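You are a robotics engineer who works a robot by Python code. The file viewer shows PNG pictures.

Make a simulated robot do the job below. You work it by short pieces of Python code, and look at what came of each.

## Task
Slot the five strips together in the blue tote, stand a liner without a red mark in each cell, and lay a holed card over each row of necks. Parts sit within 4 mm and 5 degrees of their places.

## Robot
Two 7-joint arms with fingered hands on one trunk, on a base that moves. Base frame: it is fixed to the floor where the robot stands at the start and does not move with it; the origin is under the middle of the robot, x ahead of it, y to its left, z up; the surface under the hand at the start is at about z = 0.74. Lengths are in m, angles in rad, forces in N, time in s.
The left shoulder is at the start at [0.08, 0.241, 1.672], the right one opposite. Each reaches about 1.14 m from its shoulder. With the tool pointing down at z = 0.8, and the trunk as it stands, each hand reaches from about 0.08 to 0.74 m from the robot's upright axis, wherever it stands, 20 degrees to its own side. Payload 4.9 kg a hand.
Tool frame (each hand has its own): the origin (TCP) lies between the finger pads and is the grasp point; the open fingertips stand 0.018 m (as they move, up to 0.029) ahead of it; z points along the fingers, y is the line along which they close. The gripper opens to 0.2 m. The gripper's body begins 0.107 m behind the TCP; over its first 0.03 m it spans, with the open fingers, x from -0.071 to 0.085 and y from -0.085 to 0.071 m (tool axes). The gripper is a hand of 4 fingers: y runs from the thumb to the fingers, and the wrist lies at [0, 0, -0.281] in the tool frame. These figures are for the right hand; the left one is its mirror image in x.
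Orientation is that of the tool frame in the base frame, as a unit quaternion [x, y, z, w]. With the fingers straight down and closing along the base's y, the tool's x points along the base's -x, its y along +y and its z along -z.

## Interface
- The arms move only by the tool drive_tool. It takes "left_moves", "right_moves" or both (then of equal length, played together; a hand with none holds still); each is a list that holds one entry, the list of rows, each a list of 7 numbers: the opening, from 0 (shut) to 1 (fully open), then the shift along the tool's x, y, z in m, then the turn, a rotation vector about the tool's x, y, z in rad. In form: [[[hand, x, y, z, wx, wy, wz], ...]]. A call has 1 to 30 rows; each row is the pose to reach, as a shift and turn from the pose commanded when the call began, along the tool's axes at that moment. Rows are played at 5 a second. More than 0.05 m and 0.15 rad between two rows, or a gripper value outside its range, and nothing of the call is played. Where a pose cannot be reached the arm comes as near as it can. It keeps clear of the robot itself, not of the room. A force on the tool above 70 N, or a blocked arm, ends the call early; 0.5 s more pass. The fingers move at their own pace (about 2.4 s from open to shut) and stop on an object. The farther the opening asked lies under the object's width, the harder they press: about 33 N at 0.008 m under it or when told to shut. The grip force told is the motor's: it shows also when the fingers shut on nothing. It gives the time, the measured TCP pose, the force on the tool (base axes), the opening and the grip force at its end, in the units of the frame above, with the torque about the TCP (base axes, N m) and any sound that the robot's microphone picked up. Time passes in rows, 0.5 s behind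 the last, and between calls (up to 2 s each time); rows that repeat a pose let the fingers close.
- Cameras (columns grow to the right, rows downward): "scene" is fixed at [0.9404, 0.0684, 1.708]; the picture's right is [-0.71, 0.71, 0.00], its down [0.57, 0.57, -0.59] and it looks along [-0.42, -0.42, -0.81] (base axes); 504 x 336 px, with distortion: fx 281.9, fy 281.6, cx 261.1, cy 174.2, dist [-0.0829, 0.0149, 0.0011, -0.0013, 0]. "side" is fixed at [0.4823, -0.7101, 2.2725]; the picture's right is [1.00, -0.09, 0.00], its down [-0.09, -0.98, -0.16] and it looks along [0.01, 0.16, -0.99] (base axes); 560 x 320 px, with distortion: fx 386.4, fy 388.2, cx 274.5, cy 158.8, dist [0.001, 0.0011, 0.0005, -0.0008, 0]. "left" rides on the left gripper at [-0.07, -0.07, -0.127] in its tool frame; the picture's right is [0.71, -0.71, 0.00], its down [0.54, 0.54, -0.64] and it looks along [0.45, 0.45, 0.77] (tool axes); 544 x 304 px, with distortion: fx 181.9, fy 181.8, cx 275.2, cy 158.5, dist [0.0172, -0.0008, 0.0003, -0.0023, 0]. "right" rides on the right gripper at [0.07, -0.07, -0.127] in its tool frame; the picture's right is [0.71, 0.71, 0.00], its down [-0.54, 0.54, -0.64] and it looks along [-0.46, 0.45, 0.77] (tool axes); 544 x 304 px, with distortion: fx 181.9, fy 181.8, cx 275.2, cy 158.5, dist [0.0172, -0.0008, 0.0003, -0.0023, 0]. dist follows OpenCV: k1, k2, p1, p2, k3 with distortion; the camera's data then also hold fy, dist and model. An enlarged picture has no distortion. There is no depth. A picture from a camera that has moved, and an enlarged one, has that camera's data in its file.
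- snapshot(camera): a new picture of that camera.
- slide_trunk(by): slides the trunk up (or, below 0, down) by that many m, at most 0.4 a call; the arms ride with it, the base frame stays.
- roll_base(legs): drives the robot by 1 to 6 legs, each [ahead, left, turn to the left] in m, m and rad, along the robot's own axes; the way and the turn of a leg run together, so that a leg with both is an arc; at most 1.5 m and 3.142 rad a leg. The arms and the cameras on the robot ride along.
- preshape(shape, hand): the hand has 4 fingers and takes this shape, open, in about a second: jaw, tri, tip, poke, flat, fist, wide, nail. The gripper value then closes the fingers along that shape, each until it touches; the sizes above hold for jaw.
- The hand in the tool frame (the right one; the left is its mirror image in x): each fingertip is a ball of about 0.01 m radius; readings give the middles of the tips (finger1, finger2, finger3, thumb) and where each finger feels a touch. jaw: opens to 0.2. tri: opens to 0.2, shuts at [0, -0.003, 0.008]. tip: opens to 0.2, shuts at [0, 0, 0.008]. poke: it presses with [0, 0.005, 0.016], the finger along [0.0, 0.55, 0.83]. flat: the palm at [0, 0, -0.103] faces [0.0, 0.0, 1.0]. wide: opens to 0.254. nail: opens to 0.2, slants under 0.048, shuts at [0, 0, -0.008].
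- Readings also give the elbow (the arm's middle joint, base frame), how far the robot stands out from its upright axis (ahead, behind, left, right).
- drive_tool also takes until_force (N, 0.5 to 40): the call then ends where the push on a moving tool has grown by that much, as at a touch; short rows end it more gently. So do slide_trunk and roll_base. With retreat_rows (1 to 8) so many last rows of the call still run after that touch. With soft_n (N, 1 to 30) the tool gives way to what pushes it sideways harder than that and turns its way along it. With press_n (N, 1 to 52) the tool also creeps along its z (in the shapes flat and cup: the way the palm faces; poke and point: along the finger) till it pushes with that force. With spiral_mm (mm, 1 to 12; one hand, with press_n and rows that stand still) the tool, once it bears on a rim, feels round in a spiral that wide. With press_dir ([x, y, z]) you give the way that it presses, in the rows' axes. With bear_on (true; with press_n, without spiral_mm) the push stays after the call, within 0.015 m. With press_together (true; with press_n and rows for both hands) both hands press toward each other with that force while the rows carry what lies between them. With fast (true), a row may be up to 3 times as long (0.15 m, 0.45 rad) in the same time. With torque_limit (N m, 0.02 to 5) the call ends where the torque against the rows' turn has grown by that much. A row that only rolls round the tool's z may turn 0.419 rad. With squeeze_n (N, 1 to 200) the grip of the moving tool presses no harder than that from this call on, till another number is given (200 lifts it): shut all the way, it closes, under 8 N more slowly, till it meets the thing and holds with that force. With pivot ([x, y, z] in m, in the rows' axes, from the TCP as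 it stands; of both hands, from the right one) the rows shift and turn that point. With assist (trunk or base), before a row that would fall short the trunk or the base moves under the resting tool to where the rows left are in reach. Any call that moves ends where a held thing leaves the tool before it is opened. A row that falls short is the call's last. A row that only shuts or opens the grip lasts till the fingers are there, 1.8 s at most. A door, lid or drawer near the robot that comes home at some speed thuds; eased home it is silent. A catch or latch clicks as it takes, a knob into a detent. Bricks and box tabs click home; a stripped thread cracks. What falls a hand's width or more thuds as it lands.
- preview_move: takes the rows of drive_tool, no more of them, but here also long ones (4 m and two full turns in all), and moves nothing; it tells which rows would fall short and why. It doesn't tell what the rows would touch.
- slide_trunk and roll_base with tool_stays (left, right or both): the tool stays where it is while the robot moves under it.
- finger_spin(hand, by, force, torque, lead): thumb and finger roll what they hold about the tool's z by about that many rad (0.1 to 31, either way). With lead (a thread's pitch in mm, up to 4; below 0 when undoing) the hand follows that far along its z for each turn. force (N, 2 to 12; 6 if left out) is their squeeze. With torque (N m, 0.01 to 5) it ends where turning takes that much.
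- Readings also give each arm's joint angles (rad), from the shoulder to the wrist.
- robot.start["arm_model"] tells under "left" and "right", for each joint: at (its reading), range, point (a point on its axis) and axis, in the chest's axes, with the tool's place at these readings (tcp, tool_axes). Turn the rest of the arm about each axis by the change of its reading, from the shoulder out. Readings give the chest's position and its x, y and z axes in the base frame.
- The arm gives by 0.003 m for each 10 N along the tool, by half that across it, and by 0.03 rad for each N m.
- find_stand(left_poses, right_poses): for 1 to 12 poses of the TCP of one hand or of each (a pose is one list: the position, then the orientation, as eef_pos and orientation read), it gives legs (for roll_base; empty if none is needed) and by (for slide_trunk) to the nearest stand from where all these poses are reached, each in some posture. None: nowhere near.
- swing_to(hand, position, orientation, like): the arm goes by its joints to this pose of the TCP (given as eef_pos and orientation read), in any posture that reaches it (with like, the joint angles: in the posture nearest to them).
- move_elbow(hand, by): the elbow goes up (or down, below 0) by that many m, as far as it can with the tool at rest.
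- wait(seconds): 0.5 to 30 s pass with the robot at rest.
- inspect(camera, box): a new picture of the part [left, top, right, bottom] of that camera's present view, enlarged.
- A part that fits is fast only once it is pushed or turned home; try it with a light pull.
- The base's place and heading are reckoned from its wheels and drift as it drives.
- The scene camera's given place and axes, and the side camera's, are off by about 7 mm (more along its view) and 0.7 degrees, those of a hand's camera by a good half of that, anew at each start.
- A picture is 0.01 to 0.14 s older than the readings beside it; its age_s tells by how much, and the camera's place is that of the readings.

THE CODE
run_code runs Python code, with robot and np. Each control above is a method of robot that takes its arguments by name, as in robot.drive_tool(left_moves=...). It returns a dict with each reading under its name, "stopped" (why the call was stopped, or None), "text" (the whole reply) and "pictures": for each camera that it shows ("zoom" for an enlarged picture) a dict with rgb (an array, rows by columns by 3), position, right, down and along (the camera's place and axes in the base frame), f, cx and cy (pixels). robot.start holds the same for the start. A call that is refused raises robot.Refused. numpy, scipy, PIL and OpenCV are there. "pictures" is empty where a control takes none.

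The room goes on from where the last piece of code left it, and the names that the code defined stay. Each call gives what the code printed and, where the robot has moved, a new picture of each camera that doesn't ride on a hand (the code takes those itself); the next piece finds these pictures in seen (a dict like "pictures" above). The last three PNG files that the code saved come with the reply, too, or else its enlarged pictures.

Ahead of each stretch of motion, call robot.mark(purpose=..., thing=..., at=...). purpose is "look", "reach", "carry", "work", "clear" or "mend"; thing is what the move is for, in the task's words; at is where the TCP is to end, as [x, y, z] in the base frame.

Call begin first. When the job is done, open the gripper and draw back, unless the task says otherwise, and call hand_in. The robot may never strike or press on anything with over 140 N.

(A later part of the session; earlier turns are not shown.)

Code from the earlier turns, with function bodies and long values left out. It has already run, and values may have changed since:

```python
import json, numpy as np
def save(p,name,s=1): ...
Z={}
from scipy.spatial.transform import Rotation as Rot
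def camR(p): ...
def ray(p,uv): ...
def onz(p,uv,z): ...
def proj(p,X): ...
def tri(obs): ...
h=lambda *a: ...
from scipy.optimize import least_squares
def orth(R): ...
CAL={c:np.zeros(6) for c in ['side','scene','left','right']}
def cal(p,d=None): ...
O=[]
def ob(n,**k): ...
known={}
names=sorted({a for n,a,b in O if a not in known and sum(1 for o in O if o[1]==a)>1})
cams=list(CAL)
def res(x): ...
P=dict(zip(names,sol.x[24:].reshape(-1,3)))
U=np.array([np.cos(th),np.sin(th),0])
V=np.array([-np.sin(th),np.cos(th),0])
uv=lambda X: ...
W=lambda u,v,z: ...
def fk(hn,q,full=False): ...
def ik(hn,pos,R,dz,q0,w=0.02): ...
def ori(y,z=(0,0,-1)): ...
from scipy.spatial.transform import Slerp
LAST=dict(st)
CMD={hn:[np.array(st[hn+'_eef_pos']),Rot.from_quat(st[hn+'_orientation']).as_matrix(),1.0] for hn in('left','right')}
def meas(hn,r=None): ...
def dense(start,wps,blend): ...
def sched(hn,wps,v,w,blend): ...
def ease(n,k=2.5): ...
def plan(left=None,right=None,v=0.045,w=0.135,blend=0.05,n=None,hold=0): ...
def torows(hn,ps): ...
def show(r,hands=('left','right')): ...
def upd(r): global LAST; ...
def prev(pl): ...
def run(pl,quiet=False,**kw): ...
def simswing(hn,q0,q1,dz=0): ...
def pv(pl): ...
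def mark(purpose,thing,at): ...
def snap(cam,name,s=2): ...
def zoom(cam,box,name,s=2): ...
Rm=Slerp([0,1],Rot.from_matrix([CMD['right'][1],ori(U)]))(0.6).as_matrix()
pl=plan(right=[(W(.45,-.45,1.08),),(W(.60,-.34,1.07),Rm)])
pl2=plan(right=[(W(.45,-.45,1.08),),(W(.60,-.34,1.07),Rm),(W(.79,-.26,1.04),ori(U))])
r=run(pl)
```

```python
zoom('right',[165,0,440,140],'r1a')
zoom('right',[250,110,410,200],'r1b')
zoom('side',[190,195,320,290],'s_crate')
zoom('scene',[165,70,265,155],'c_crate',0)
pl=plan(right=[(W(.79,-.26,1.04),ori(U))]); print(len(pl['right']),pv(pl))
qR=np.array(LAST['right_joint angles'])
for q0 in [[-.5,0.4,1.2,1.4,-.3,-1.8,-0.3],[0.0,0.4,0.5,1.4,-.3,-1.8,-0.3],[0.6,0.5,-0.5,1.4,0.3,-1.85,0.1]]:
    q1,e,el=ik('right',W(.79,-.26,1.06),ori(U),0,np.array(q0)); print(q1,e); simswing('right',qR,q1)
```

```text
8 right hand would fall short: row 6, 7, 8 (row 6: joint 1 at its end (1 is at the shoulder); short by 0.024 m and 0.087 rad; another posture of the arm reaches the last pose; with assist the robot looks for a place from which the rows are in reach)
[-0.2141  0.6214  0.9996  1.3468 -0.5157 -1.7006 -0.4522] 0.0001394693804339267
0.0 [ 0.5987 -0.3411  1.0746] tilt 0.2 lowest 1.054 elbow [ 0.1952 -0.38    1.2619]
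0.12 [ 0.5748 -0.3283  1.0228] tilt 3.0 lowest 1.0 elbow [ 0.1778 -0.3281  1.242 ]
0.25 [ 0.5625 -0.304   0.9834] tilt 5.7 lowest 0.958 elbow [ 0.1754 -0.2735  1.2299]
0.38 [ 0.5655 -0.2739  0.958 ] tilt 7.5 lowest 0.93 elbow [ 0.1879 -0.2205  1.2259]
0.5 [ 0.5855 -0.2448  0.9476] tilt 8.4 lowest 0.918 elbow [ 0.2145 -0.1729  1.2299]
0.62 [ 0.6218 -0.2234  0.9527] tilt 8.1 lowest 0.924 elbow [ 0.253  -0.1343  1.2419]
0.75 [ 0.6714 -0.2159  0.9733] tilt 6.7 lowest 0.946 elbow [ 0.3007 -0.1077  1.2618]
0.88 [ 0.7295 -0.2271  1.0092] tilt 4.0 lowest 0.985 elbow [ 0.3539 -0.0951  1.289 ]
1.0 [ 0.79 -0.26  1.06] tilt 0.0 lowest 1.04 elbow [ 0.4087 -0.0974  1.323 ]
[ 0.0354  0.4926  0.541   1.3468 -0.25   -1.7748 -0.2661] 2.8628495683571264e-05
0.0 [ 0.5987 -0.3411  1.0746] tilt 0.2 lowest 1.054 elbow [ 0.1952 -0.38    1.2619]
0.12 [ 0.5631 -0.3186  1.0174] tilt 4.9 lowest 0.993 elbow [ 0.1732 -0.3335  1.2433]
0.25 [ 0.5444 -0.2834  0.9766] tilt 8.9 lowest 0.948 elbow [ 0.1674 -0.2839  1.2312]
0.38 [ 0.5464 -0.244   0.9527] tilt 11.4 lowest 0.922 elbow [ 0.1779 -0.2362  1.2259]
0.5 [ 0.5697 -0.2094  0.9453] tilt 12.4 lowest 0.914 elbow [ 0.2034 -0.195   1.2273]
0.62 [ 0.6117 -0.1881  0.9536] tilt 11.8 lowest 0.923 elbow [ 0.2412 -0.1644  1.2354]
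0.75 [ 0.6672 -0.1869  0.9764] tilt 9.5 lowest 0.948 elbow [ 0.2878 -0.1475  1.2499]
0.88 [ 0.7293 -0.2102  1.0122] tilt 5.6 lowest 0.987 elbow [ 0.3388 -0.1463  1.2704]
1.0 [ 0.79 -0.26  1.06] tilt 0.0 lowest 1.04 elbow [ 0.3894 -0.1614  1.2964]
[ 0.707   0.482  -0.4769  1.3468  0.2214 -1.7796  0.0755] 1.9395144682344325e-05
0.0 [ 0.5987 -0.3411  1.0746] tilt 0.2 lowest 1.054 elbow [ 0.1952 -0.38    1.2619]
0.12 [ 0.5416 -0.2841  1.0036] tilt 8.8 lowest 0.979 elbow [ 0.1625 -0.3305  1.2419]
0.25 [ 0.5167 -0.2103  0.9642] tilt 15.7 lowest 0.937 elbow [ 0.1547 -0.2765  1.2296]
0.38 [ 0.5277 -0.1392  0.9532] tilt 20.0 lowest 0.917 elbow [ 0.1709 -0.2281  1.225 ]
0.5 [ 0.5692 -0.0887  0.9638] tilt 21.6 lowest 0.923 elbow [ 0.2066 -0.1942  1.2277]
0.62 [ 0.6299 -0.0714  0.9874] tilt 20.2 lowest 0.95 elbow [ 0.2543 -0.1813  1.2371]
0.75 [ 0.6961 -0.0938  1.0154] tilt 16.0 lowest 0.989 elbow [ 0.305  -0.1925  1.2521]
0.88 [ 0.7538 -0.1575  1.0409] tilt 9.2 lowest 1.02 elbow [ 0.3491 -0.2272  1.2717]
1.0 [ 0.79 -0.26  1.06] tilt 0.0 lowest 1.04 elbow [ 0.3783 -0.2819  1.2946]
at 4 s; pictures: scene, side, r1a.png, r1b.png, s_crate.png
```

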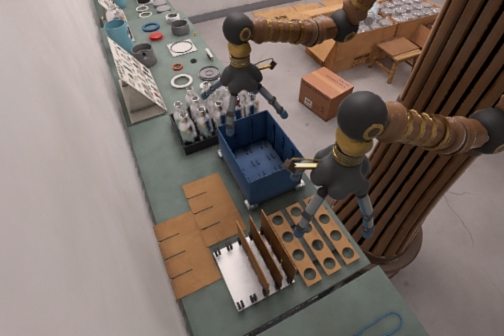

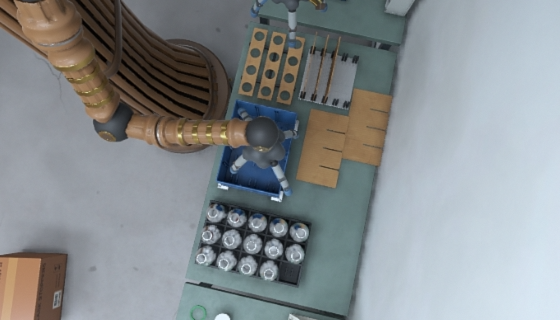

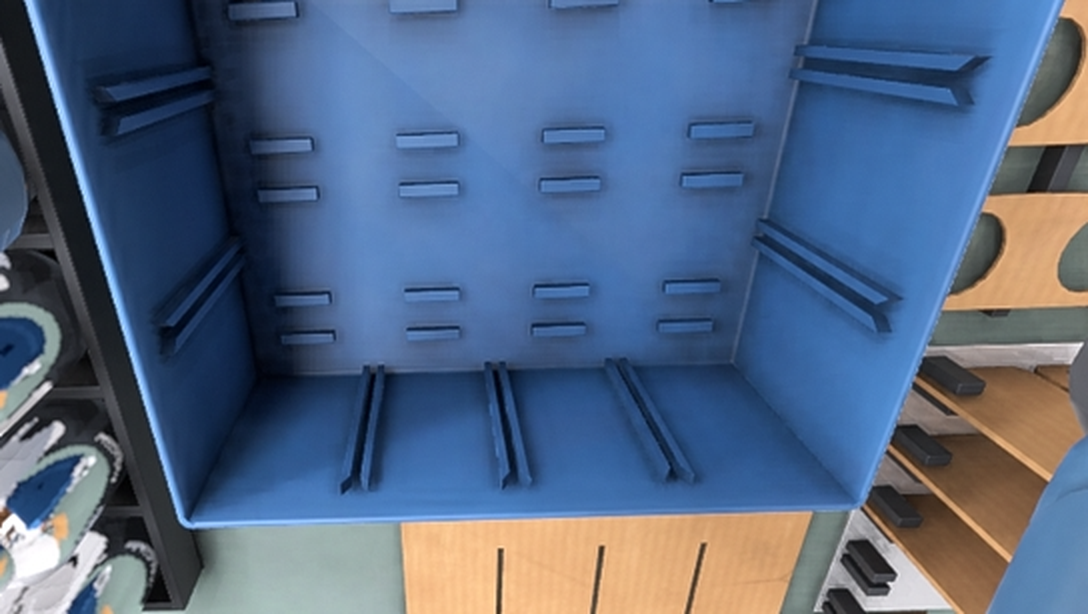

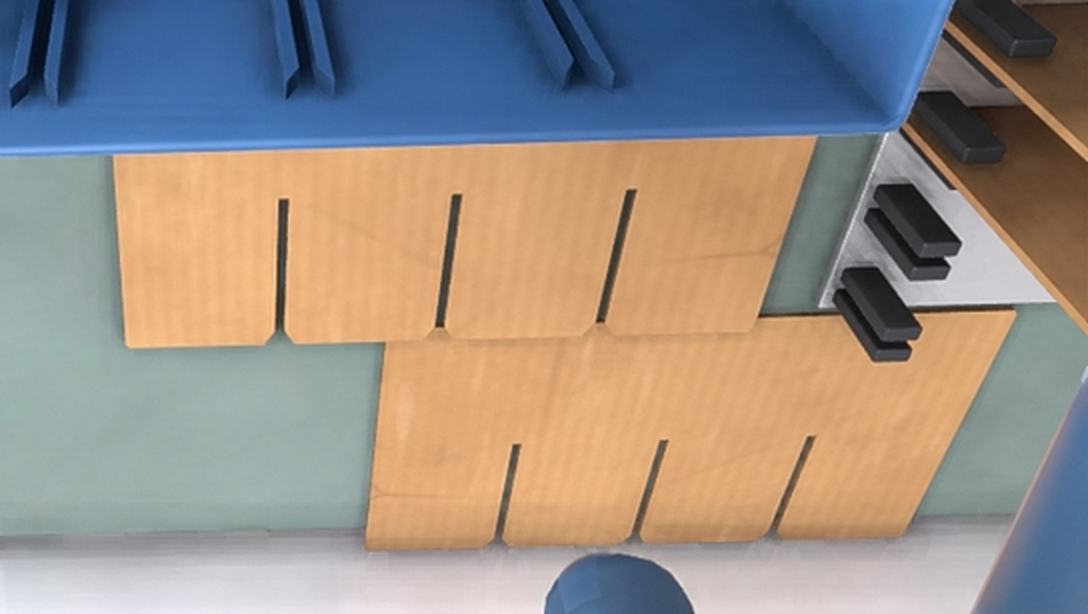

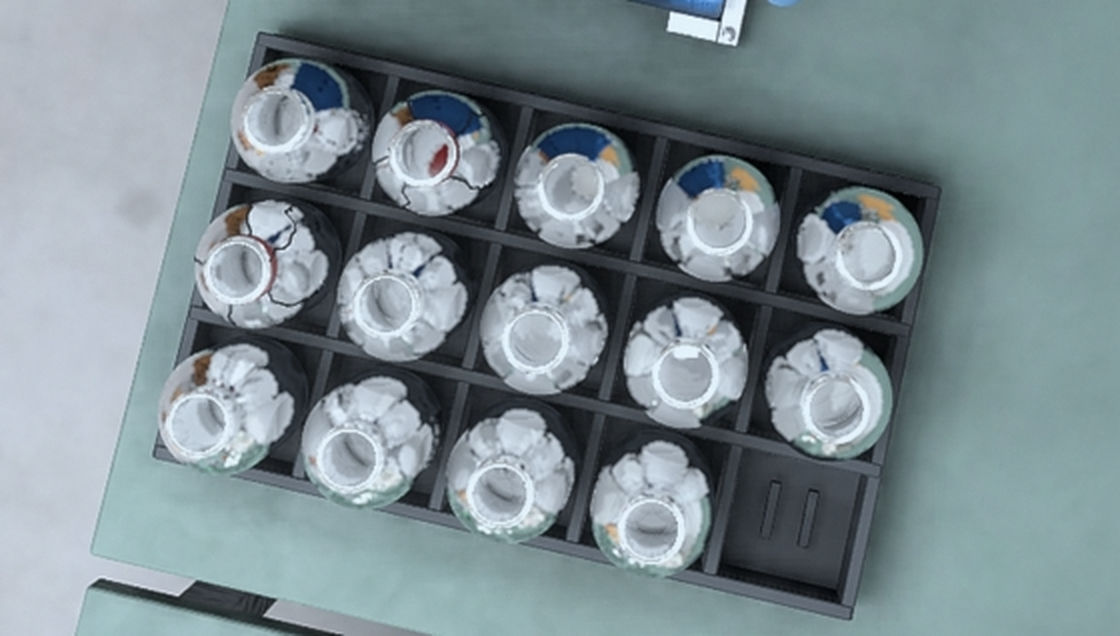

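```python
def swing(hn,p,R,like=None):
    kw={} if like is None else {'like':[float(x) for x in like]}
    r=upd(robot.swing_to(hand=hn,position=[float(x) for x in p],orientation=[float(x) for x in Rot.from_matrix(R).as_quat()],**kw))
    CMD[hn][0],CMD[hn][1]=np.array(p),R
    show(r,(hn,))
    if r['stopped']: CMD[hn][0],CMD[hn][1]=meas(hn,r)
    return r
try: r=swing('right',W(.80,-.258,1.05),ori(U),[0.1,0.5,0.45,1.3,-0.2,-1.75,-0.25])
except robot.Refused as e: print('refused',e)
snap('right','r2')
```

```text
t 10.3 stopped None chest z 1.6718
  right uvz [ 0.7998 -0.2584  1.0487] err [-0.0002 -0.0004 -0.0013] rot [ 0.0012  0.0016 -0.0022] F [ 0.2  0.9 -0.8] M [ 0.03  0.02 -0.04] w 0.1996 g 0.1 
     q [0.086, 0.49, 0.463, 1.323, -0.215, -1.761, -0.232] elbow [ 0.3909 -0.1705  1.2941]
at 10 s; pictures: scene, side, r2.png
```

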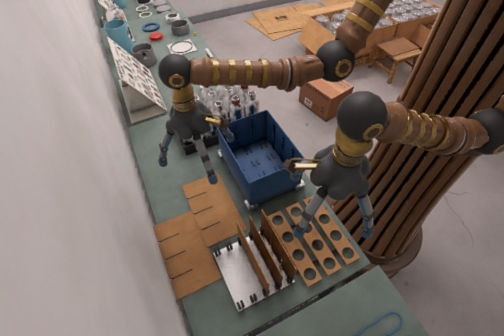

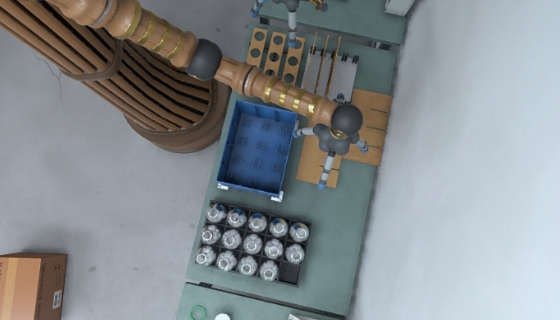

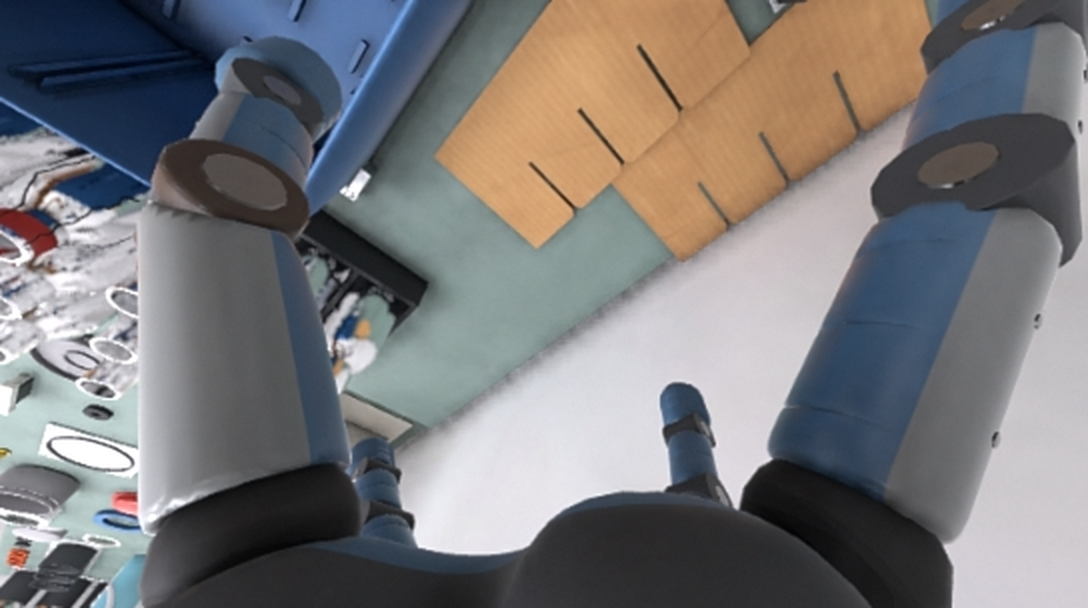

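```python
zoom('right',[205,0,445,135],'r2a')
zoom('scene',[150,100,250,190],'c2')
zoom('side',[280,100,380,195],'s2')
```

```text
at 10 s; pictures: r2a.png, c2.png, s2.png
```

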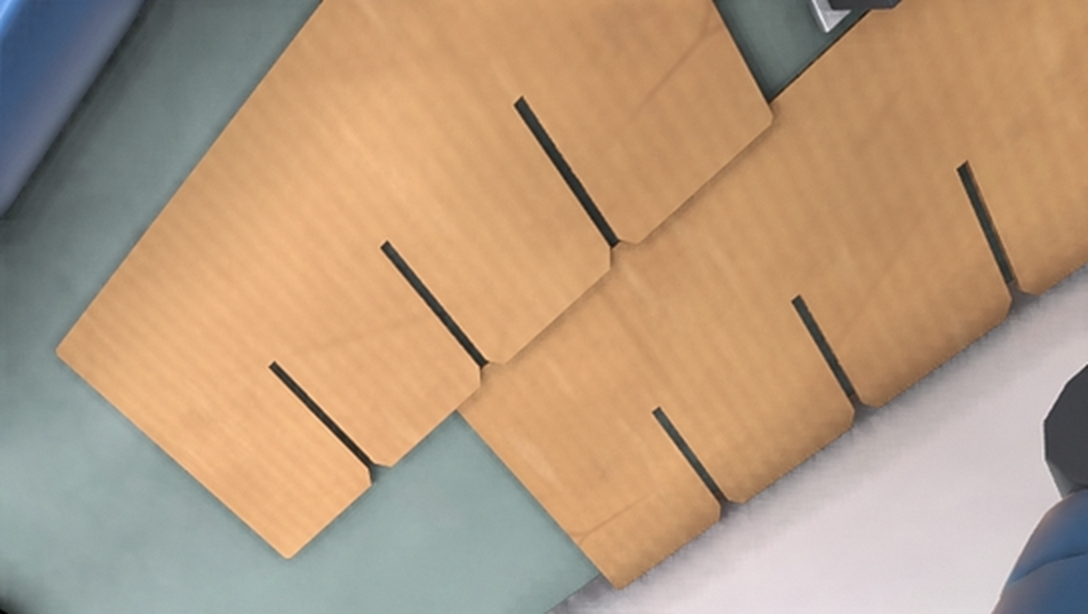

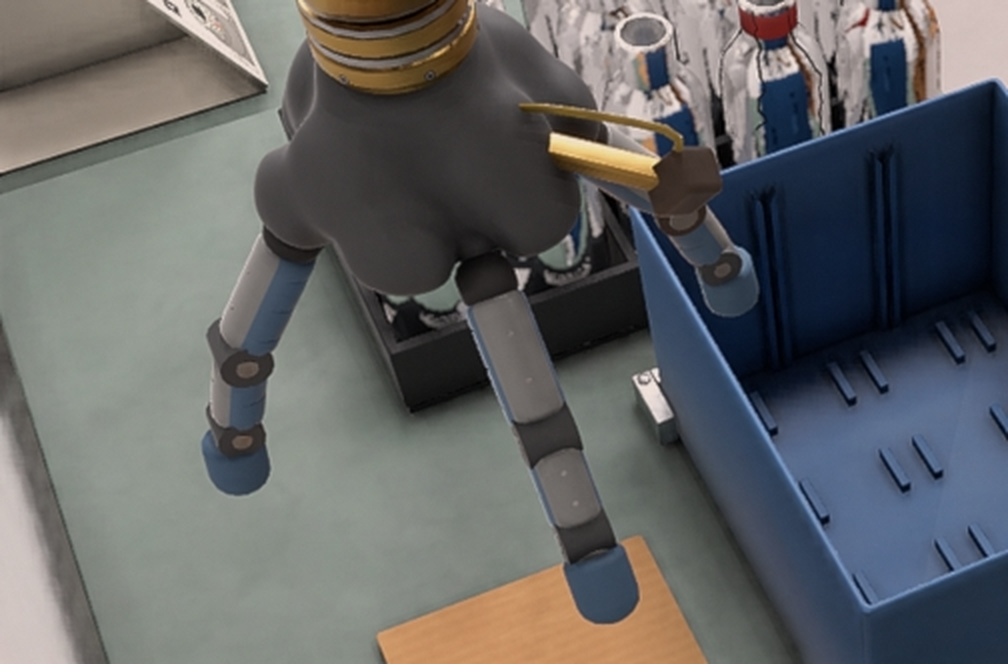

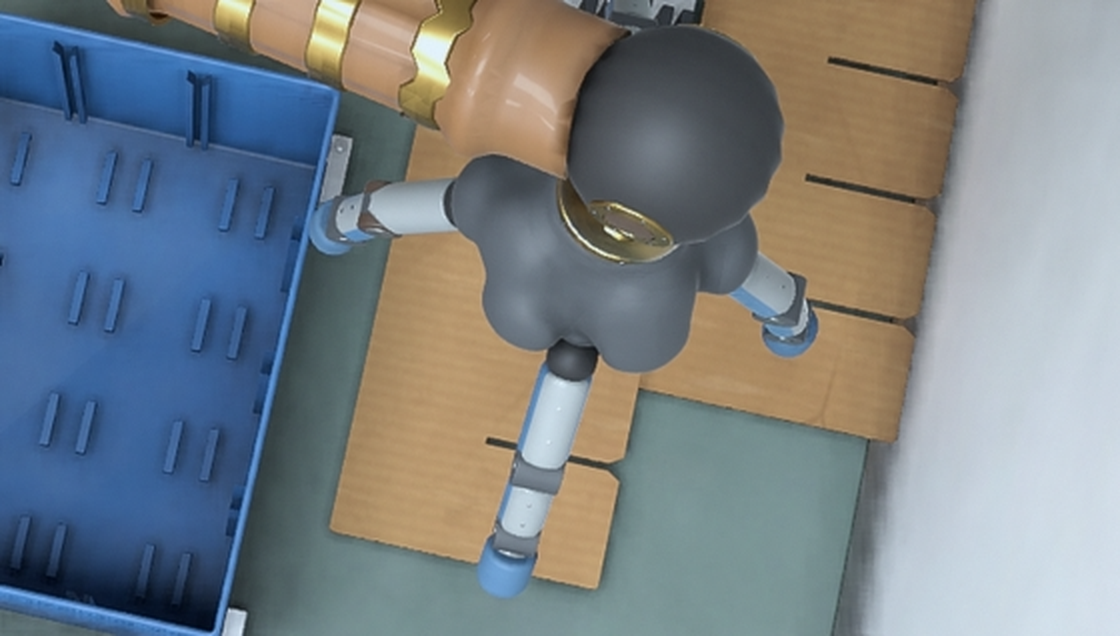

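```python
rb={0:[(470,159),(501,166),(575,182),(606,189),(681,205),(711,212)],1:[(444,262),(476,269),(550,285),(581,292),(656,309),(687,316)],2:[(419,366),(451,373),(526,390),(557,397),(633,414),(664,421)],3:[(393,472),(425,479),(501,497),(533,504),(609,521),(641,528)]}
for j in rb:
    for m,q in enumerate(rb[j]): ob('s_tote',**{f'R{m}{j}':q})
for m,row in {2:[(281,146),(427,140),(574,135),(721,130)],3:[(288,194),(429,189),(570,184),(712,180)],4:[(302,300),(432,295),(562,291),(692,287)],5:[(308,338),(433,334),(559,330),(685,326)]}.items():
    for j,q in zip([3,2,1,0],row): ob('r1a',**{f'R{m}{j}':q})
ob('r1a',tfr=(184,527),tfl=(864,507))
ob('c_tote',R03=(551,247),R13=(525,257),R23=(458,283),R33=(431,294),R43=(363,319),R02=(599,320),R12=(572,331),R22=(505,358),R32=(477,369))
ob('r1b',Aslot3=(283,199),Aslot2=(457,194),Aslot1=(631,189),Bslot3=(516,444),Bslot2=(664,440),Bslot1=(812,436),B_far_r=(366,550),A_far_r=(124,348),B_near_l=(1016,310))
ob('r2a',A_near_r=(55,352),A_far_r=(288,560),Aslot3=(272,364),Aslot2=(384,243),Aslot1=(518,99),A_far_l=(775,121),Bslot3=(656,409),Bslot2=(796,297),Bslot1=(962,164),B_far_r=(619,591))
def addknown(pre,hn,r=None):
    r=r or LAST; p,R=meas(hn,r)
    for i,n in enumerate(['f1','f2','f3','th']): known[pre+n]=p+R@np.array(r[hn+'_fingertips'][i])
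addknown('K2','right')
ob('c2',K2f2=(236,462),K2f1=(602,590),K2th=(730,287)); ob('s2',K2th=(333,228),K2f2=(790,329),K2f3=(505,571))
def BA(verbose=True):
    global P,names
    names=sorted({a for n,a,b in O if a not in known and sum(1 for o in O if o[1]==a)>1})
    X0=np.array([P[k] if k in P else tri([(cal(Z[n]),b) for n,a,b in O if a==k])[0] for k in names])
    pics=sorted({o[0] for o in O}); by={n:[(a,b) for m,a,b in O if m==n and (a in names or a in known)] for n in pics}
    def res(x):
        D={c:x[6*i:6*i+6] for i,c in enumerate(cams)}; Q=dict(zip(names,x[24:].reshape(-1,3))); Q.update(known); r=[]
        for n in pics:
            if not by[n]: continue
            e=proj(cal(Z[n],D[Z[n]['cam']]),[Q[a] for a,b in by[n]])-np.array([b for a,b in by[n]])
            r.append((e/np.array([[3.0 if a in known else 0.7] for a,b in by[n]])).ravel())
        for c in cams:
            k=1 if c in('side','scene') else .55
            r+=[D[c][:3]/(0.007*k),D[c][3:]/(np.array([.006,.006,.012])*k)]
        for grp in ([k for k in names if k[0]=='c'],[k for k in names if k[0]=='B' or k.startswith('A_near')],[k for k in names if k[0]=='R']):
            zc=np.array([Q[k][2] for k in grp]); r.append((zc-zc.mean())/0.0007)
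        return np.concatenate(r)
    sol=least_squares(res,np.r_[np.concatenate([CAL[c] for c in cams]),X0.ravel()],loss='soft_l1',x_scale=0.01)
    for i,c in enumerate(cams): CAL[c]=sol.x[6*i:6*i+6]
    P=dict(zip(names,sol.x[24:].reshape(-1,3)))
    sd=np.sqrt(np.diag(np.linalg.inv(sol.jac.T@sol.jac)))
    print(sol.cost,len(sol.fun))
    for i,c in enumerate(cams): print(c,CAL[c],sd[6*i:6*i+6])
    if verbose:
        for i,k in enumerate(names):
            if k[0]!='c': print(k,uv(P[k]),sd[24+3*i:27+3*i])
BA()
for n,a,b in O:
    if a in known: print(n,a,proj(cal(Z[n]),known[a])[0]-b)
```

```text
50.071546672113044 466
side [ 0.0115 -0.0035  0.0033 -0.0045 -0.0018 -0.0076] [0.0025 0.0025 0.0019 0.0037 0.0037 0.0033]
scene [ 0.0072  0.0045  0.0086 -0.0057 -0.0043 -0.0115] [0.0026 0.0022 0.0023 0.0025 0.0028 0.0028]
left [ 0.0005  0.0017 -0.0072  0.0019  0.0008 -0.0006] [0.0029 0.0032 0.0028 0.0022 0.0018 0.0017]
right [ 0.0005 -0.0067  0.0049 -0.0005 -0.0019  0.0009] [0.002  0.0024 0.0024 0.0013 0.0013 0.0013]
A_far_l [ 0.8873 -0.0725  0.7445] [0.0013 0.0012 0.0024]
A_far_r [ 0.8881 -0.3697  0.7441] [0.001  0.001  0.0023]
A_near_l [ 0.7268 -0.0724  0.74  ] [0.0013 0.0014 0.002 ]
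A_near_r [ 0.7271 -0.3692  0.74  ] [0.0008 0.0009 0.0019]
Aslot1 [ 0.8063 -0.1452  0.7409] [0.001 0.001 0.002]
Aslot2 [ 0.8065 -0.2208  0.7411] [0.0009 0.0009 0.002 ]
Aslot3 [ 0.8069 -0.2965  0.741 ] [0.0008 0.0008 0.002 ]
B_far_l [1.0424 0.0536 0.7401] [0.0017 0.0016 0.002 ]
B_far_r [ 1.0445 -0.2433  0.7404] [0.0012 0.001  0.002 ]
B_near_l [0.8816 0.0522 0.7397] [0.0015 0.0015 0.002 ]
Bslot1 [ 0.9618 -0.02    0.7401] [0.0014 0.0013 0.0019]
Bslot2 [ 0.9625 -0.0954  0.7402] [0.0012 0.0011 0.0019]
Bslot3 [ 0.9633 -0.171   0.7399] [0.0011 0.001  0.0019]
R02 [ 0.4741 -0.3424  0.747 ] [0.0013 0.0012 0.0018]
R03 [ 0.4737 -0.4182  0.7473] [0.0012 0.0013 0.0019]
R12 [ 0.4963 -0.3421  0.747 ] [0.0012 0.0012 0.0018]
R13 [ 0.4957 -0.4179  0.7473] [0.0012 0.0012 0.0019]
R20 [ 0.549  -0.1919  0.7471] [0.0011 0.0013 0.0019]
R21 [ 0.549  -0.267   0.7471] [0.001  0.0011 0.0019]
R22 [ 0.5492 -0.3423  0.7469] [0.0009 0.001  0.0018]
R23 [ 0.5496 -0.4181  0.7472] [0.0008 0.0009 0.0018]
R30 [ 0.5711 -0.1918  0.7471] [0.0011 0.0013 0.0019]
R31 [ 0.5708 -0.2671  0.7471] [0.001  0.0011 0.0019]
R32 [ 0.5712 -0.3421  0.7469] [0.0009 0.0009 0.0018]
R33 [ 0.5714 -0.4179  0.747 ] [0.0008 0.0009 0.0018]
R40 [ 0.6246 -0.1916  0.747 ] [0.0011 0.0012 0.0019]
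R41 [ 0.6243 -0.267   0.7471] [0.001  0.0011 0.0019]
R42 [ 0.6246 -0.3422  0.7471] [0.0009 0.001  0.0019]
R43 [ 0.625  -0.418   0.7472] [0.0008 0.0009 0.0018]
R50 [ 0.6463 -0.1916  0.7471] [0.0011 0.0012 0.0018]
R51 [ 0.6463 -0.2669  0.7471] [0.001  0.0011 0.0019]
R52 [ 0.6467 -0.3423  0.7471] [0.0009 0.0009 0.0019]
R53 [ 0.6471 -0.4177  0.747 ] [0.0009 0.0009 0.0019]
rfr [ 0.8749 -0.0431  0.7417] [0.0014 0.0014 0.0025]
rnl [0.6648 0.1759 0.7409] [0.0015 0.0018 0.0025]
s1l [0.6793 0.1765 0.9017] [0.0014 0.0016 0.0021]
s1r [ 0.6798 -0.0443  0.9029] [0.0011 0.0012 0.002 ]
s2l [0.7247 0.1758 0.903 ] [0.0015 0.0016 0.0022]
s2r [ 0.7249 -0.0438  0.9027] [0.0012 0.0012 0.002 ]
s3l [0.7695 0.1761 0.9019] [0.0015 0.0016 0.0022]
s3r [ 0.7698 -0.0442  0.903 ] [0.0011 0.0012 0.002 ]
tfl [ 0.6733 -0.1514  0.9136] [0.001  0.001  0.0015]
tfr [ 0.6752 -0.4578  0.9105] [0.0008 0.001  0.0018]
tnr [ 0.4473 -0.4576  0.9126] [0.0012 0.0011 0.0018]
c_lh Lf1 [ 2.0458 -5.7022]
c_lh Lf2 [-6.9767 -4.4489]
c_lh Lth [5.1001 3.7878]
c_rh Rf3 [ 7.9219 -2.2533]
c_rh Rf2 [ 3.0382 -1.213 ]
c_rh Rf1 [-1.0088  0.1082]
s_rh Rf2 [-0.4175  0.7893]
s_rh Rf3 [-3.8654 -2.1638]
s_rh Rth [ 0.182  -4.9172]
s_cards Lth [ 0.7429 -3.6771]
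r_tote Rf3 [5.9106 0.5855]
r_tote Rf2 [0.893  0.1298]
c2 K2f2 [5.1385 0.8584]
c2 K2f1 [2.2932 1.5919]
c2 K2th [-1.3203  0.6165]
s2 K2th [3.3667 1.7479]
s2 K2f2 [-3.0306  1.174 ]
s2 K2f3 [-0.1453  0.4077]
at 10 s; pictures: none, as the robot has not moved
```

```python
r=run(plan(right=[(W(.8055,-.258,1.01),ori(U),0.89)]))
print(r['right_fingertips'])
def trunk(by,stays=None):
    z0=LAST['chest position'][2]; pre={hn:meas(hn)[0] for hn in CMD}
    r=upd(robot.slide_trunk(by=by,**({'tool_stays':stays} if stays else {})))
    for hn in CMD:
        if stays not in (hn,'both'): CMD[hn][0]=CMD[hn][0]+np.array([0,0,r['chest position'][2]-z0])
    show(r); return r
if r['right_width']<0.186:
    r=trunk(-0.22,'left')
    snap('right','r3')
```

```text
t 11.1 stopped None chest z 1.6718
  right uvz [ 0.8065 -0.2579  1.0114] err [0.001  0.0001 0.0014] rot [ 0.0012  0.0016 -0.0038] F [ 0.3 -0.5 -0.7] M [ 0.03 -0.02 -0.02] w 0.1851 g 4.8 
     q [0.103, 0.501, 0.461, 1.211, -0.215, -1.663, -0.225] elbow [ 0.3963 -0.1763  1.2971]
  | right joints allow a turn about the tool's z of: [3.491, -2.967]
[[0.1448, 0.0001, -0.0122], [0.0002, 0.0971, 0.0095], [-0.1462, -0.0005, -0.0132], [-0.0003, -0.0997, 0.0087]]
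t 11.8 stopped None chest z 1.6718
  left uvz [0.5756 0.1162 1.1232] err [-0.0008 -0.0004  0.0017] rot [0. 0. 0.] F [-0.2  0.7  0.9] M [-0.01  0.01  0.  ] w 0.1997 g 0.1 
     q [-0.668, 0.354, 0.159, 1.663, -0.063, -2.012, 2.065] elbow [0.1878 0.1894 1.2684]
  right uvz [ 0.8063 -0.2579  1.0099] err [ 0.0008  0.0001 -0.0001] rot [ 0.0012  0.0016 -0.0022] F [ 0.9 -0.   0.3] M [0.01 0.   0.02] w 0.1791 g 0.1 
     q [0.103, 0.501, 0.461, 1.204, -0.215, -1.656, -0.223] elbow [ 0.3955 -0.1743  1.2968]
  | left hand out of reach, approached as far as the arm can: row 1
at 12 s; pictures: scene, side, r3.png
```

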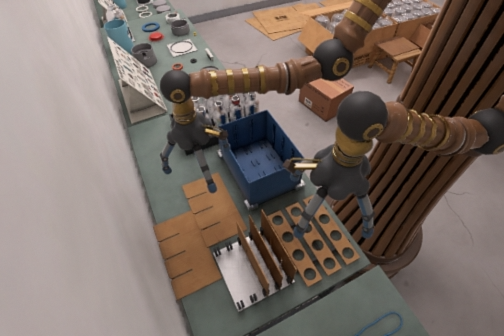

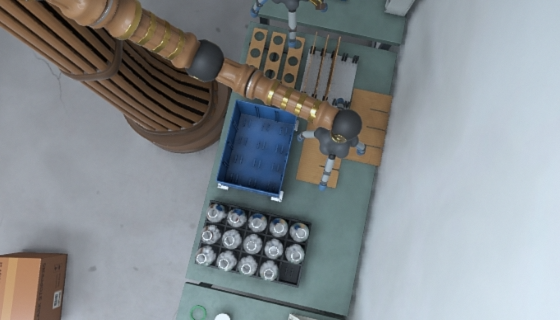

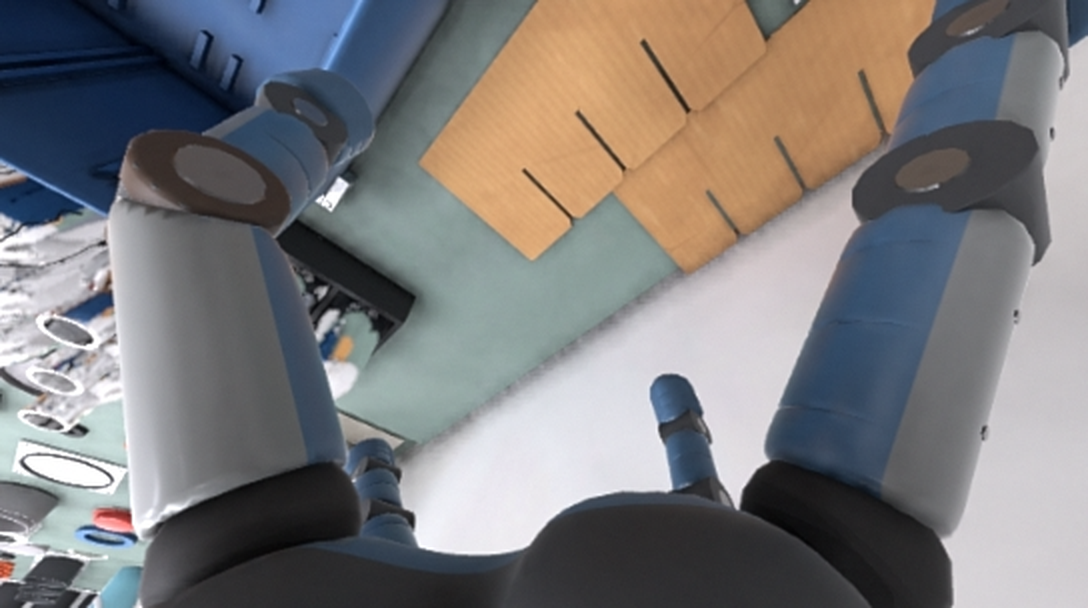

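```python
def Rz(a): return Rot.from_rotvec([0,0,a]).as_matrix()
def hand_poses(c,yaw,pitch,dz=0,gam=45,offR=-0.037,offL=0.03):
    RR=Rz(np.radians(yaw))@Rot.from_rotvec(-V*np.radians(pitch)).as_matrix()@ori(U)
    a,e,n=RR.T; c=W(*c)+[0,0,dz]
    pR=c+offR*a-0.016*n
    RL=ori(n,-e)@Rz(np.radians(gam)); pL=c+offL*a+e*(0.08-0.017)
    return pR,RR,pL,RL,e
def pvn(pl):
    r=robot.preview_move(**{hn+'_moves':[torows(hn,ps)] for hn,ps in pl.items()}); return ' || '.join(l for l in r['text'].split('\n') if 'fingertips' not in l)[:330]
CMD['left'][0],CMD['left'][1]=meas('left')
dz=0.22
for c,yaw,pitch in [((.64,-.18,1.04),0,90),((.66,-.14,1.04),25,90),((.64,-.14,1.04),40,90),((.62,-.16,1.03),40,70),((.66,-.12,1.03),25,75),((.60,-.18,1.04),60,75)]:
    pR,RR,pL,RL,e=hand_poses(c,yaw,pitch,dz)
    print(c,yaw,pitch)
    print('  R',pvn(plan(right=[(W(.8055,-.258,.755+dz),),(W(.80,-.258,.98+dz),),(pR,RR)],n=24)))
    for gam in (45,-45):
        pR,RR,pL,RL,e=hand_poses(c,yaw,pitch,dz,gam)
        print('  L',gam,pvn(plan(left=[(pL+0.06*e,RL),(pL,RL)],n=20)))
```

```text
(0.64, -0.18, 1.04) 0 90
  R every row is in reach
  L 45 left hand would fall short: row 13, 14, 15, 16, 17, 18, 19, 20 (row 13: the arm would meet the other arm; short by 0.025 m and 0.175 rad; the last pose is in reach with the trunk moved by -0.05 m; with assist the robot looks for a place from which the rows are in reach)
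  L -45 left hand would fall short: row 11, 12, 13, 14, 15, 16, 17, 18, 19, 20 (row 11: the arm would meet the other arm; short by 0.004 m and 0.017 rad; the last pose is in reach with the trunk moved by -0.05 m; with assist the robot looks for a place from which the rows are in reach)
(0.66, -0.14, 1.04) 25 90
  R every row is in reach
  L 45 left hand would fall short: row 20 (row 20: the arm would meet the other arm; short by 0.013 m and 0.0 rad; the last pose is in reach with the trunk moved by -0.05 m; with assist the robot looks for a place from which the rows are in reach)
  L -45 left hand would fall short: row 19, 20 (row 19: the arm would meet the other arm; short by 0.006 m and 0.0 rad; the last pose is in reach with the trunk moved by -0.05 m; with assist the robot looks for a place from which the rows are in reach)
(0.64, -0.14, 1.04) 40 90
  R every row is in reach
  L 45 left hand would fall short: row 20 (row 20: the arm would meet the other arm; short by 0.012 m and 0.0 rad; the last pose is in reach with the trunk moved by -0.05 m; with assist the robot looks for a place from which the rows are in reach)
  L -45 left hand would fall short: row 19, 20 (row 19: the arm would meet the other arm; short by 0.005 m and 0.0 rad; the last pose is in reach with the trunk moved by -0.05 m; with assist the robot looks for a place from which the rows are in reach)
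(0.62, -0.16, 1.03) 40 70
  R every row is in reach
  L 45 every row is in reach
  L -45 every row is in reach
(0.66, -0.12, 1.03) 25 75
  R every row is in reach
  L 45 every row is in reach
  L -45 every row is in reach
(0.6, -0.18, 1.04) 60 75
  R every row is in reach
  L 45 left hand would fall short: row 20 (row 20: the arm would meet the other arm; short by 0.005 m and 0.0 rad; the last pose is in reach with the trunk moved by -0.05 m; with assist the robot looks for a place from which the rows are in reach)
  L -45 left hand would fall short: row 20 (row 20: the arm would meet the other arm; short by 0.004 m and 0.0 rad; the last pose is in reach with the trunk moved by -0.05 m; with assist the robot looks for a place from which the rows are in reach)
at 12 s; pictures: scene, side
```

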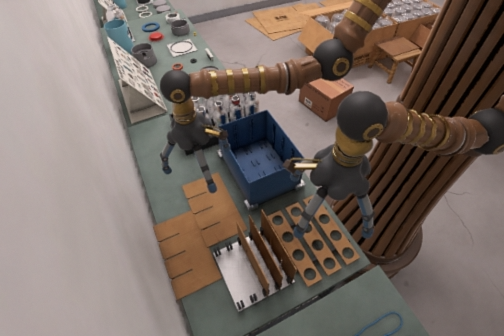

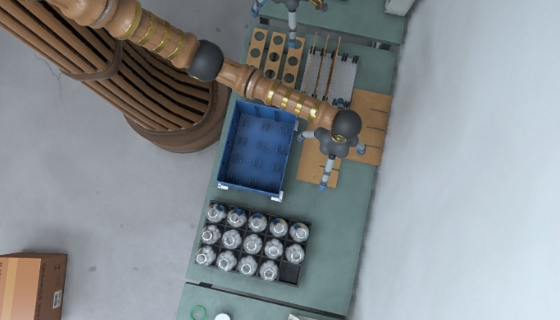

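```python
r=upd(robot.move_elbow(hand='left',by=0.13)); show(r,('left',))
CMD['left'][0],CMD['left'][1]=meas('left')
zoom('scene',[160,105,250,195],'c3')
zoom('side',[285,105,375,175],'s3')
```

```text
t 15.1 stopped None chest z 1.6707
  left uvz [0.5767 0.1156 1.1239] err [ 0.0011 -0.0006  0.0007] rot [-0.0019 -0.0006  0.    ] F [-0.7 -0.  -0.3] M [-0.   -0.02  0.  ] w 0.1997 g 0.0 
     q [-1.44, 0.89, 1.52, 1.665, -0.894, -1.669, 1.398] elbow [ 0.1897 -0.0457  1.3909]
at 15 s; pictures: scene, side, c3.png, s3.png
```

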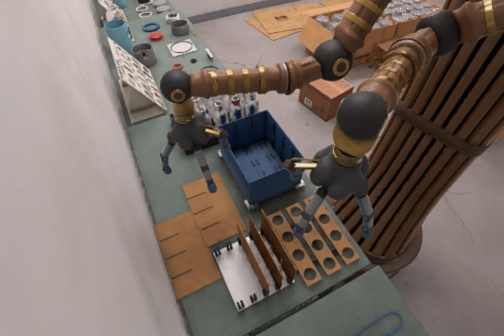

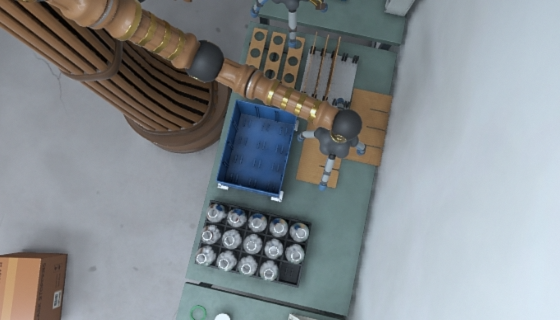

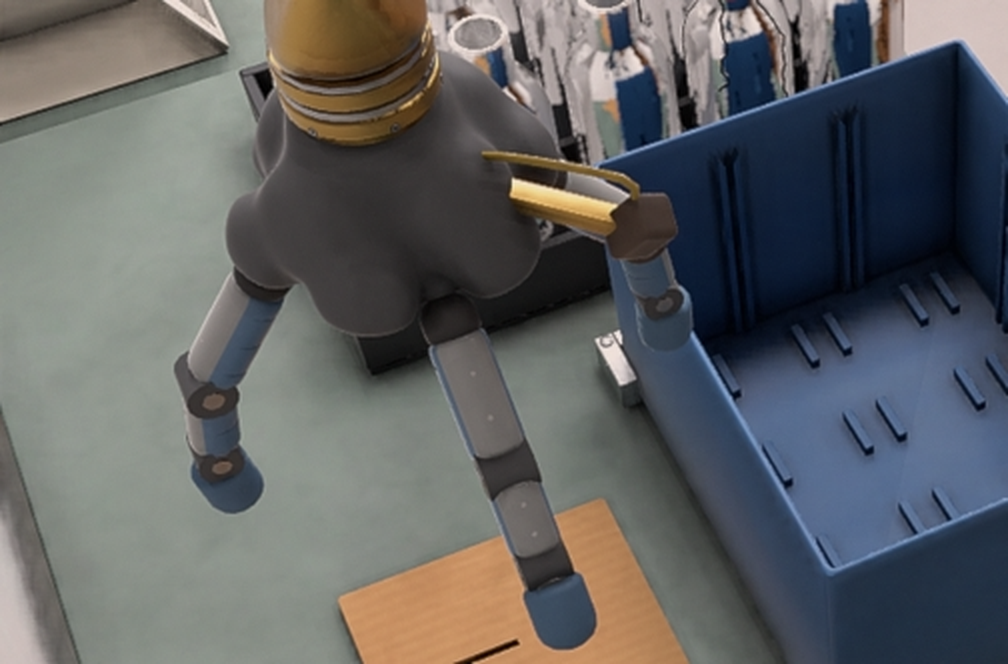

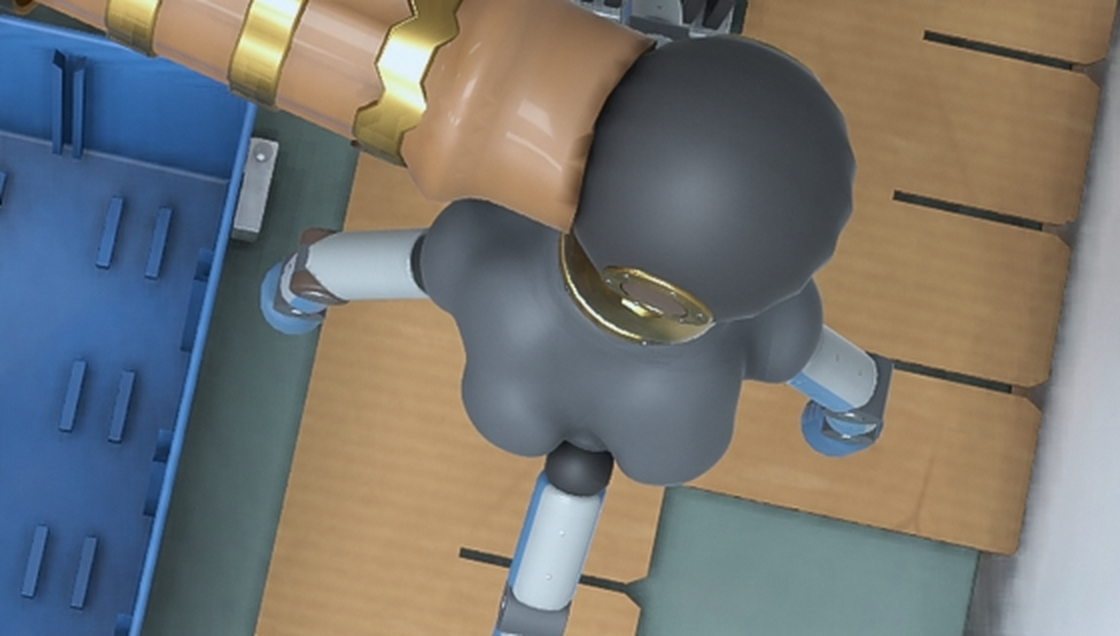

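```python
qL=np.array(LAST['left_joint angles'])
RLw=Rz(np.radians(25))@ori(U)@Rz(np.radians(45))
for q0 in ([0.2,0.8,-1.1,1.5,0.7,-1.8,1.0],[0.4,1.0,-1.4,1.5,0.9,-1.6,1.2]):
    q1,e,el=ik('left',W(.62,.13,1.15),RLw,0,np.array(q0)); print(q1,e,uv(el)); simswing('left',qL,q1)
    q2,e,el=ik('left',W(.62,.13,1.15),RLw,-.22,q1); print('after',q2,e,uv(el))
```

```text
[ 0.2566  0.8242 -1.2785  1.5461  0.7994 -1.77    0.4385] 0.00013277617100786166 [0.3093 0.3998 1.3773]
0.0 [0.5716 0.1165 1.1279] tilt 0.2 lowest 1.108 elbow [ 0.1891 -0.0448  1.393 ]
0.12 [0.702  0.1218 1.2534] tilt 17.5 lowest 1.224 elbow [ 0.2492 -0.0063  1.401 ]
0.25 [0.7829 0.1206 1.3748] tilt 31.0 lowest 1.308 elbow [0.2975 0.0416 1.4074]
0.38 [0.8218 0.1048 1.4633] tilt 39.6 lowest 1.378 elbow [0.3331 0.0965 1.411 ]
0.5 [0.8308 0.0785 1.498 ] tilt 42.5 lowest 1.419 elbow [0.3554 0.1559 1.4112]
0.62 [0.8182 0.0558 1.4715] tilt 39.3 lowest 1.4 elbow [0.3644 0.218  1.4075]
0.75 [0.7839 0.0525 1.3906] tilt 30.4 lowest 1.321 elbow [0.3598 0.2807 1.4002]
0.88 [0.7208 0.078  1.2746] tilt 16.9 lowest 1.223 elbow [0.3414 0.3421 1.3898]
1.0 [0.62 0.13 1.15] tilt 0.0 lowest 1.13 elbow [0.3093 0.3998 1.3773]
after [ 0.227   1.1372 -1.1755  1.7024  1.1555 -1.9871  0.643 ] 0.00013931586442354041 [0.378  0.4309 1.279 ]
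[ 0.2993  1.035  -1.5408  1.5461  1.0353 -1.5872  0.5788] 0.00016344452782552523 [0.3437 0.4392 1.4451]
0.0 [0.5716 0.1165 1.1279] tilt 0.2 lowest 1.108 elbow [ 0.1891 -0.0448  1.393 ]
0.12 [0.723  0.1039 1.2833] tilt 21.6 lowest 1.245 elbow [ 0.2549 -0.0115  1.4115]
0.25 [0.8109 0.0861 1.4432] tilt 38.9 lowest 1.357 elbow [0.3097 0.034  1.4284]
0.38 [0.8437 0.0505 1.5638] tilt 50.3 lowest 1.454 elbow [0.3519 0.0891 1.442 ]
0.5 [0.8421 0.0027 1.6118] tilt 54.1 lowest 1.509 elbow [0.3807 0.1516 1.4513]
0.62 [ 0.8235 -0.0345  1.5743] tilt 49.7 lowest 1.493 elbow [0.3953 0.2199 1.4558]
0.75 [ 0.7903 -0.033   1.4624] tilt 38.1 lowest 1.382 elbow [0.3948 0.2921 1.4555]
0.88 [0.7288 0.0239 1.3072] tilt 20.9 lowest 1.249 elbow [0.378  0.3662 1.4514]
1.0 [0.62 0.13 1.15] tilt 0.0 lowest 1.13 elbow [0.3437 0.4392 1.4451]
after [ 0.2731  1.2661 -1.3218  1.7024  1.2915 -1.8498  0.6958] 7.340229500156013e-05 [0.3847 0.4559 1.328 ]
at 15 s; pictures: none, as the robot has not moved
```

```python
mark('reach','near long strip (left hand gets ready to take it over)',W(.62,.14,1.10))
q1,e,el=ik('left',W(.62,.14,1.10),RLw,0,np.array([0.3,0.85,-1.4,1.45,0.9,-1.6,0.55])); print(q1,uv(el),ik('left',W(.62,.14,1.10),RLw,-.22,q1))
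try:
    r=swing('left',W(.62,.14,1.10),RLw,q1)
    mark('reach','near long strip',W(.8055,-.258,.756))
    r=trunk(-0.22,'left')
    snap('right','r3'); snap('left','l3')
except robot.Refused as e: print('refused',e)
```

```text
[ 0.3014  0.8815 -1.4498  1.479   0.874  -1.6085  0.4655] [0.3131 0.4189 1.3917] (array([ 0.2727,  1.0956, -1.253 ,  1.6965,  1.1114, -1.9135,  0.61  ]), np.float64(8.002228297936806e-05), array([0.4794, 0.3116, 1.2593]))
t 23.4 stopped None chest z 1.6701
  left uvz [0.6192 0.1414 1.099 ] err [-0.0008  0.0014 -0.001 ] rot [-0.0028  0.0001 -0.0007] F [0.7 0.  0.1] M [0.03 0.02 0.01] w 0.1997 g 0.0 
     q [0.309, 0.843, -1.407, 1.513, 0.827, -1.648, 0.452] elbow [0.3043 0.4206 1.3765]
t 27.3 stopped None chest z 1.4498
  left uvz [0.6194 0.1418 1.0995] err [-0.0006  0.0018 -0.0005] rot [-0.0028  0.0001 -0.0007] F [ 0.1  0.4 -0.4] M [-0.    0.01  0.03] w 0.1997 g 0.0 
     q [0.264, 1.056, -1.199, 1.724, 1.07, -1.963, 0.6] elbow [0.358 0.435 1.242]
  right uvz [ 0.8083 -0.258   0.7897] err [ 0.0028  0.     -0.    ] rot [ 0.0012  0.0016 -0.0022] F [0.  0.9 0. ] M [0.   0.   0.02] w 0.1792 g 0.0 
     q [0.117, 0.499, 0.44, 1.21, -0.204, -1.663, -0.218] elbow [ 0.3939 -0.1752  1.0742]
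at 27 s; pictures: scene, side, r3.png, l3.png
```

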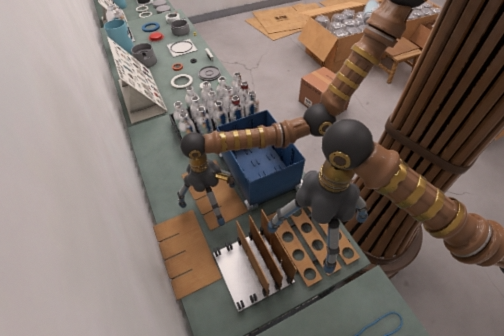

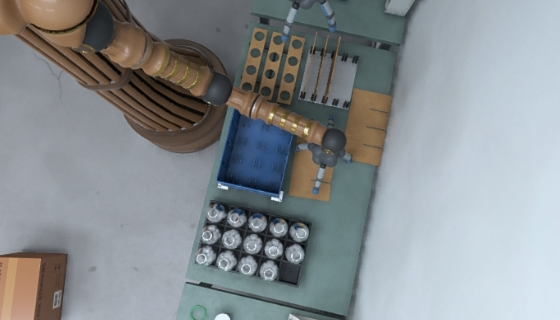

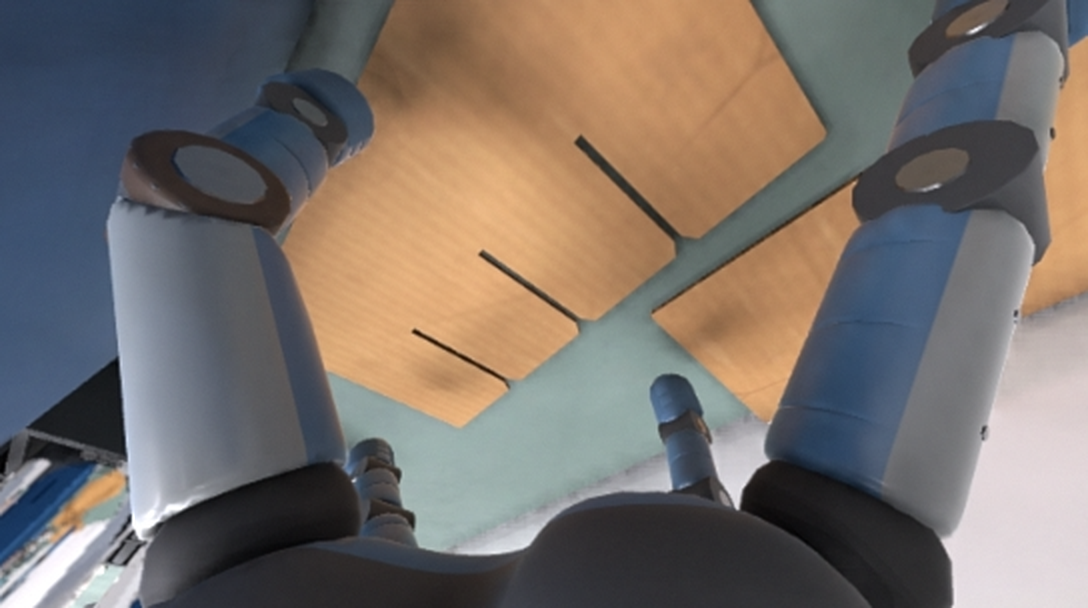

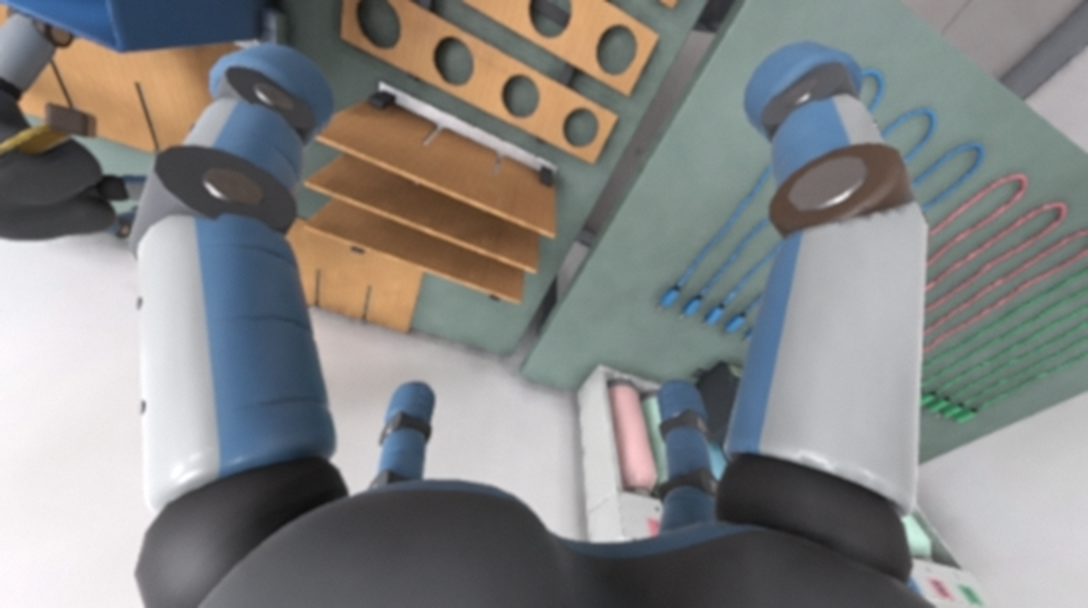

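```python
zoom('side',[270,85,400,210],'s4')
zoom('right',[130,0,440,230],'r3a')
zoom('scene',[145,150,270,310],'c4')
```

```text
at 27 s; pictures: s4.png, r3a.png, c4.png
```

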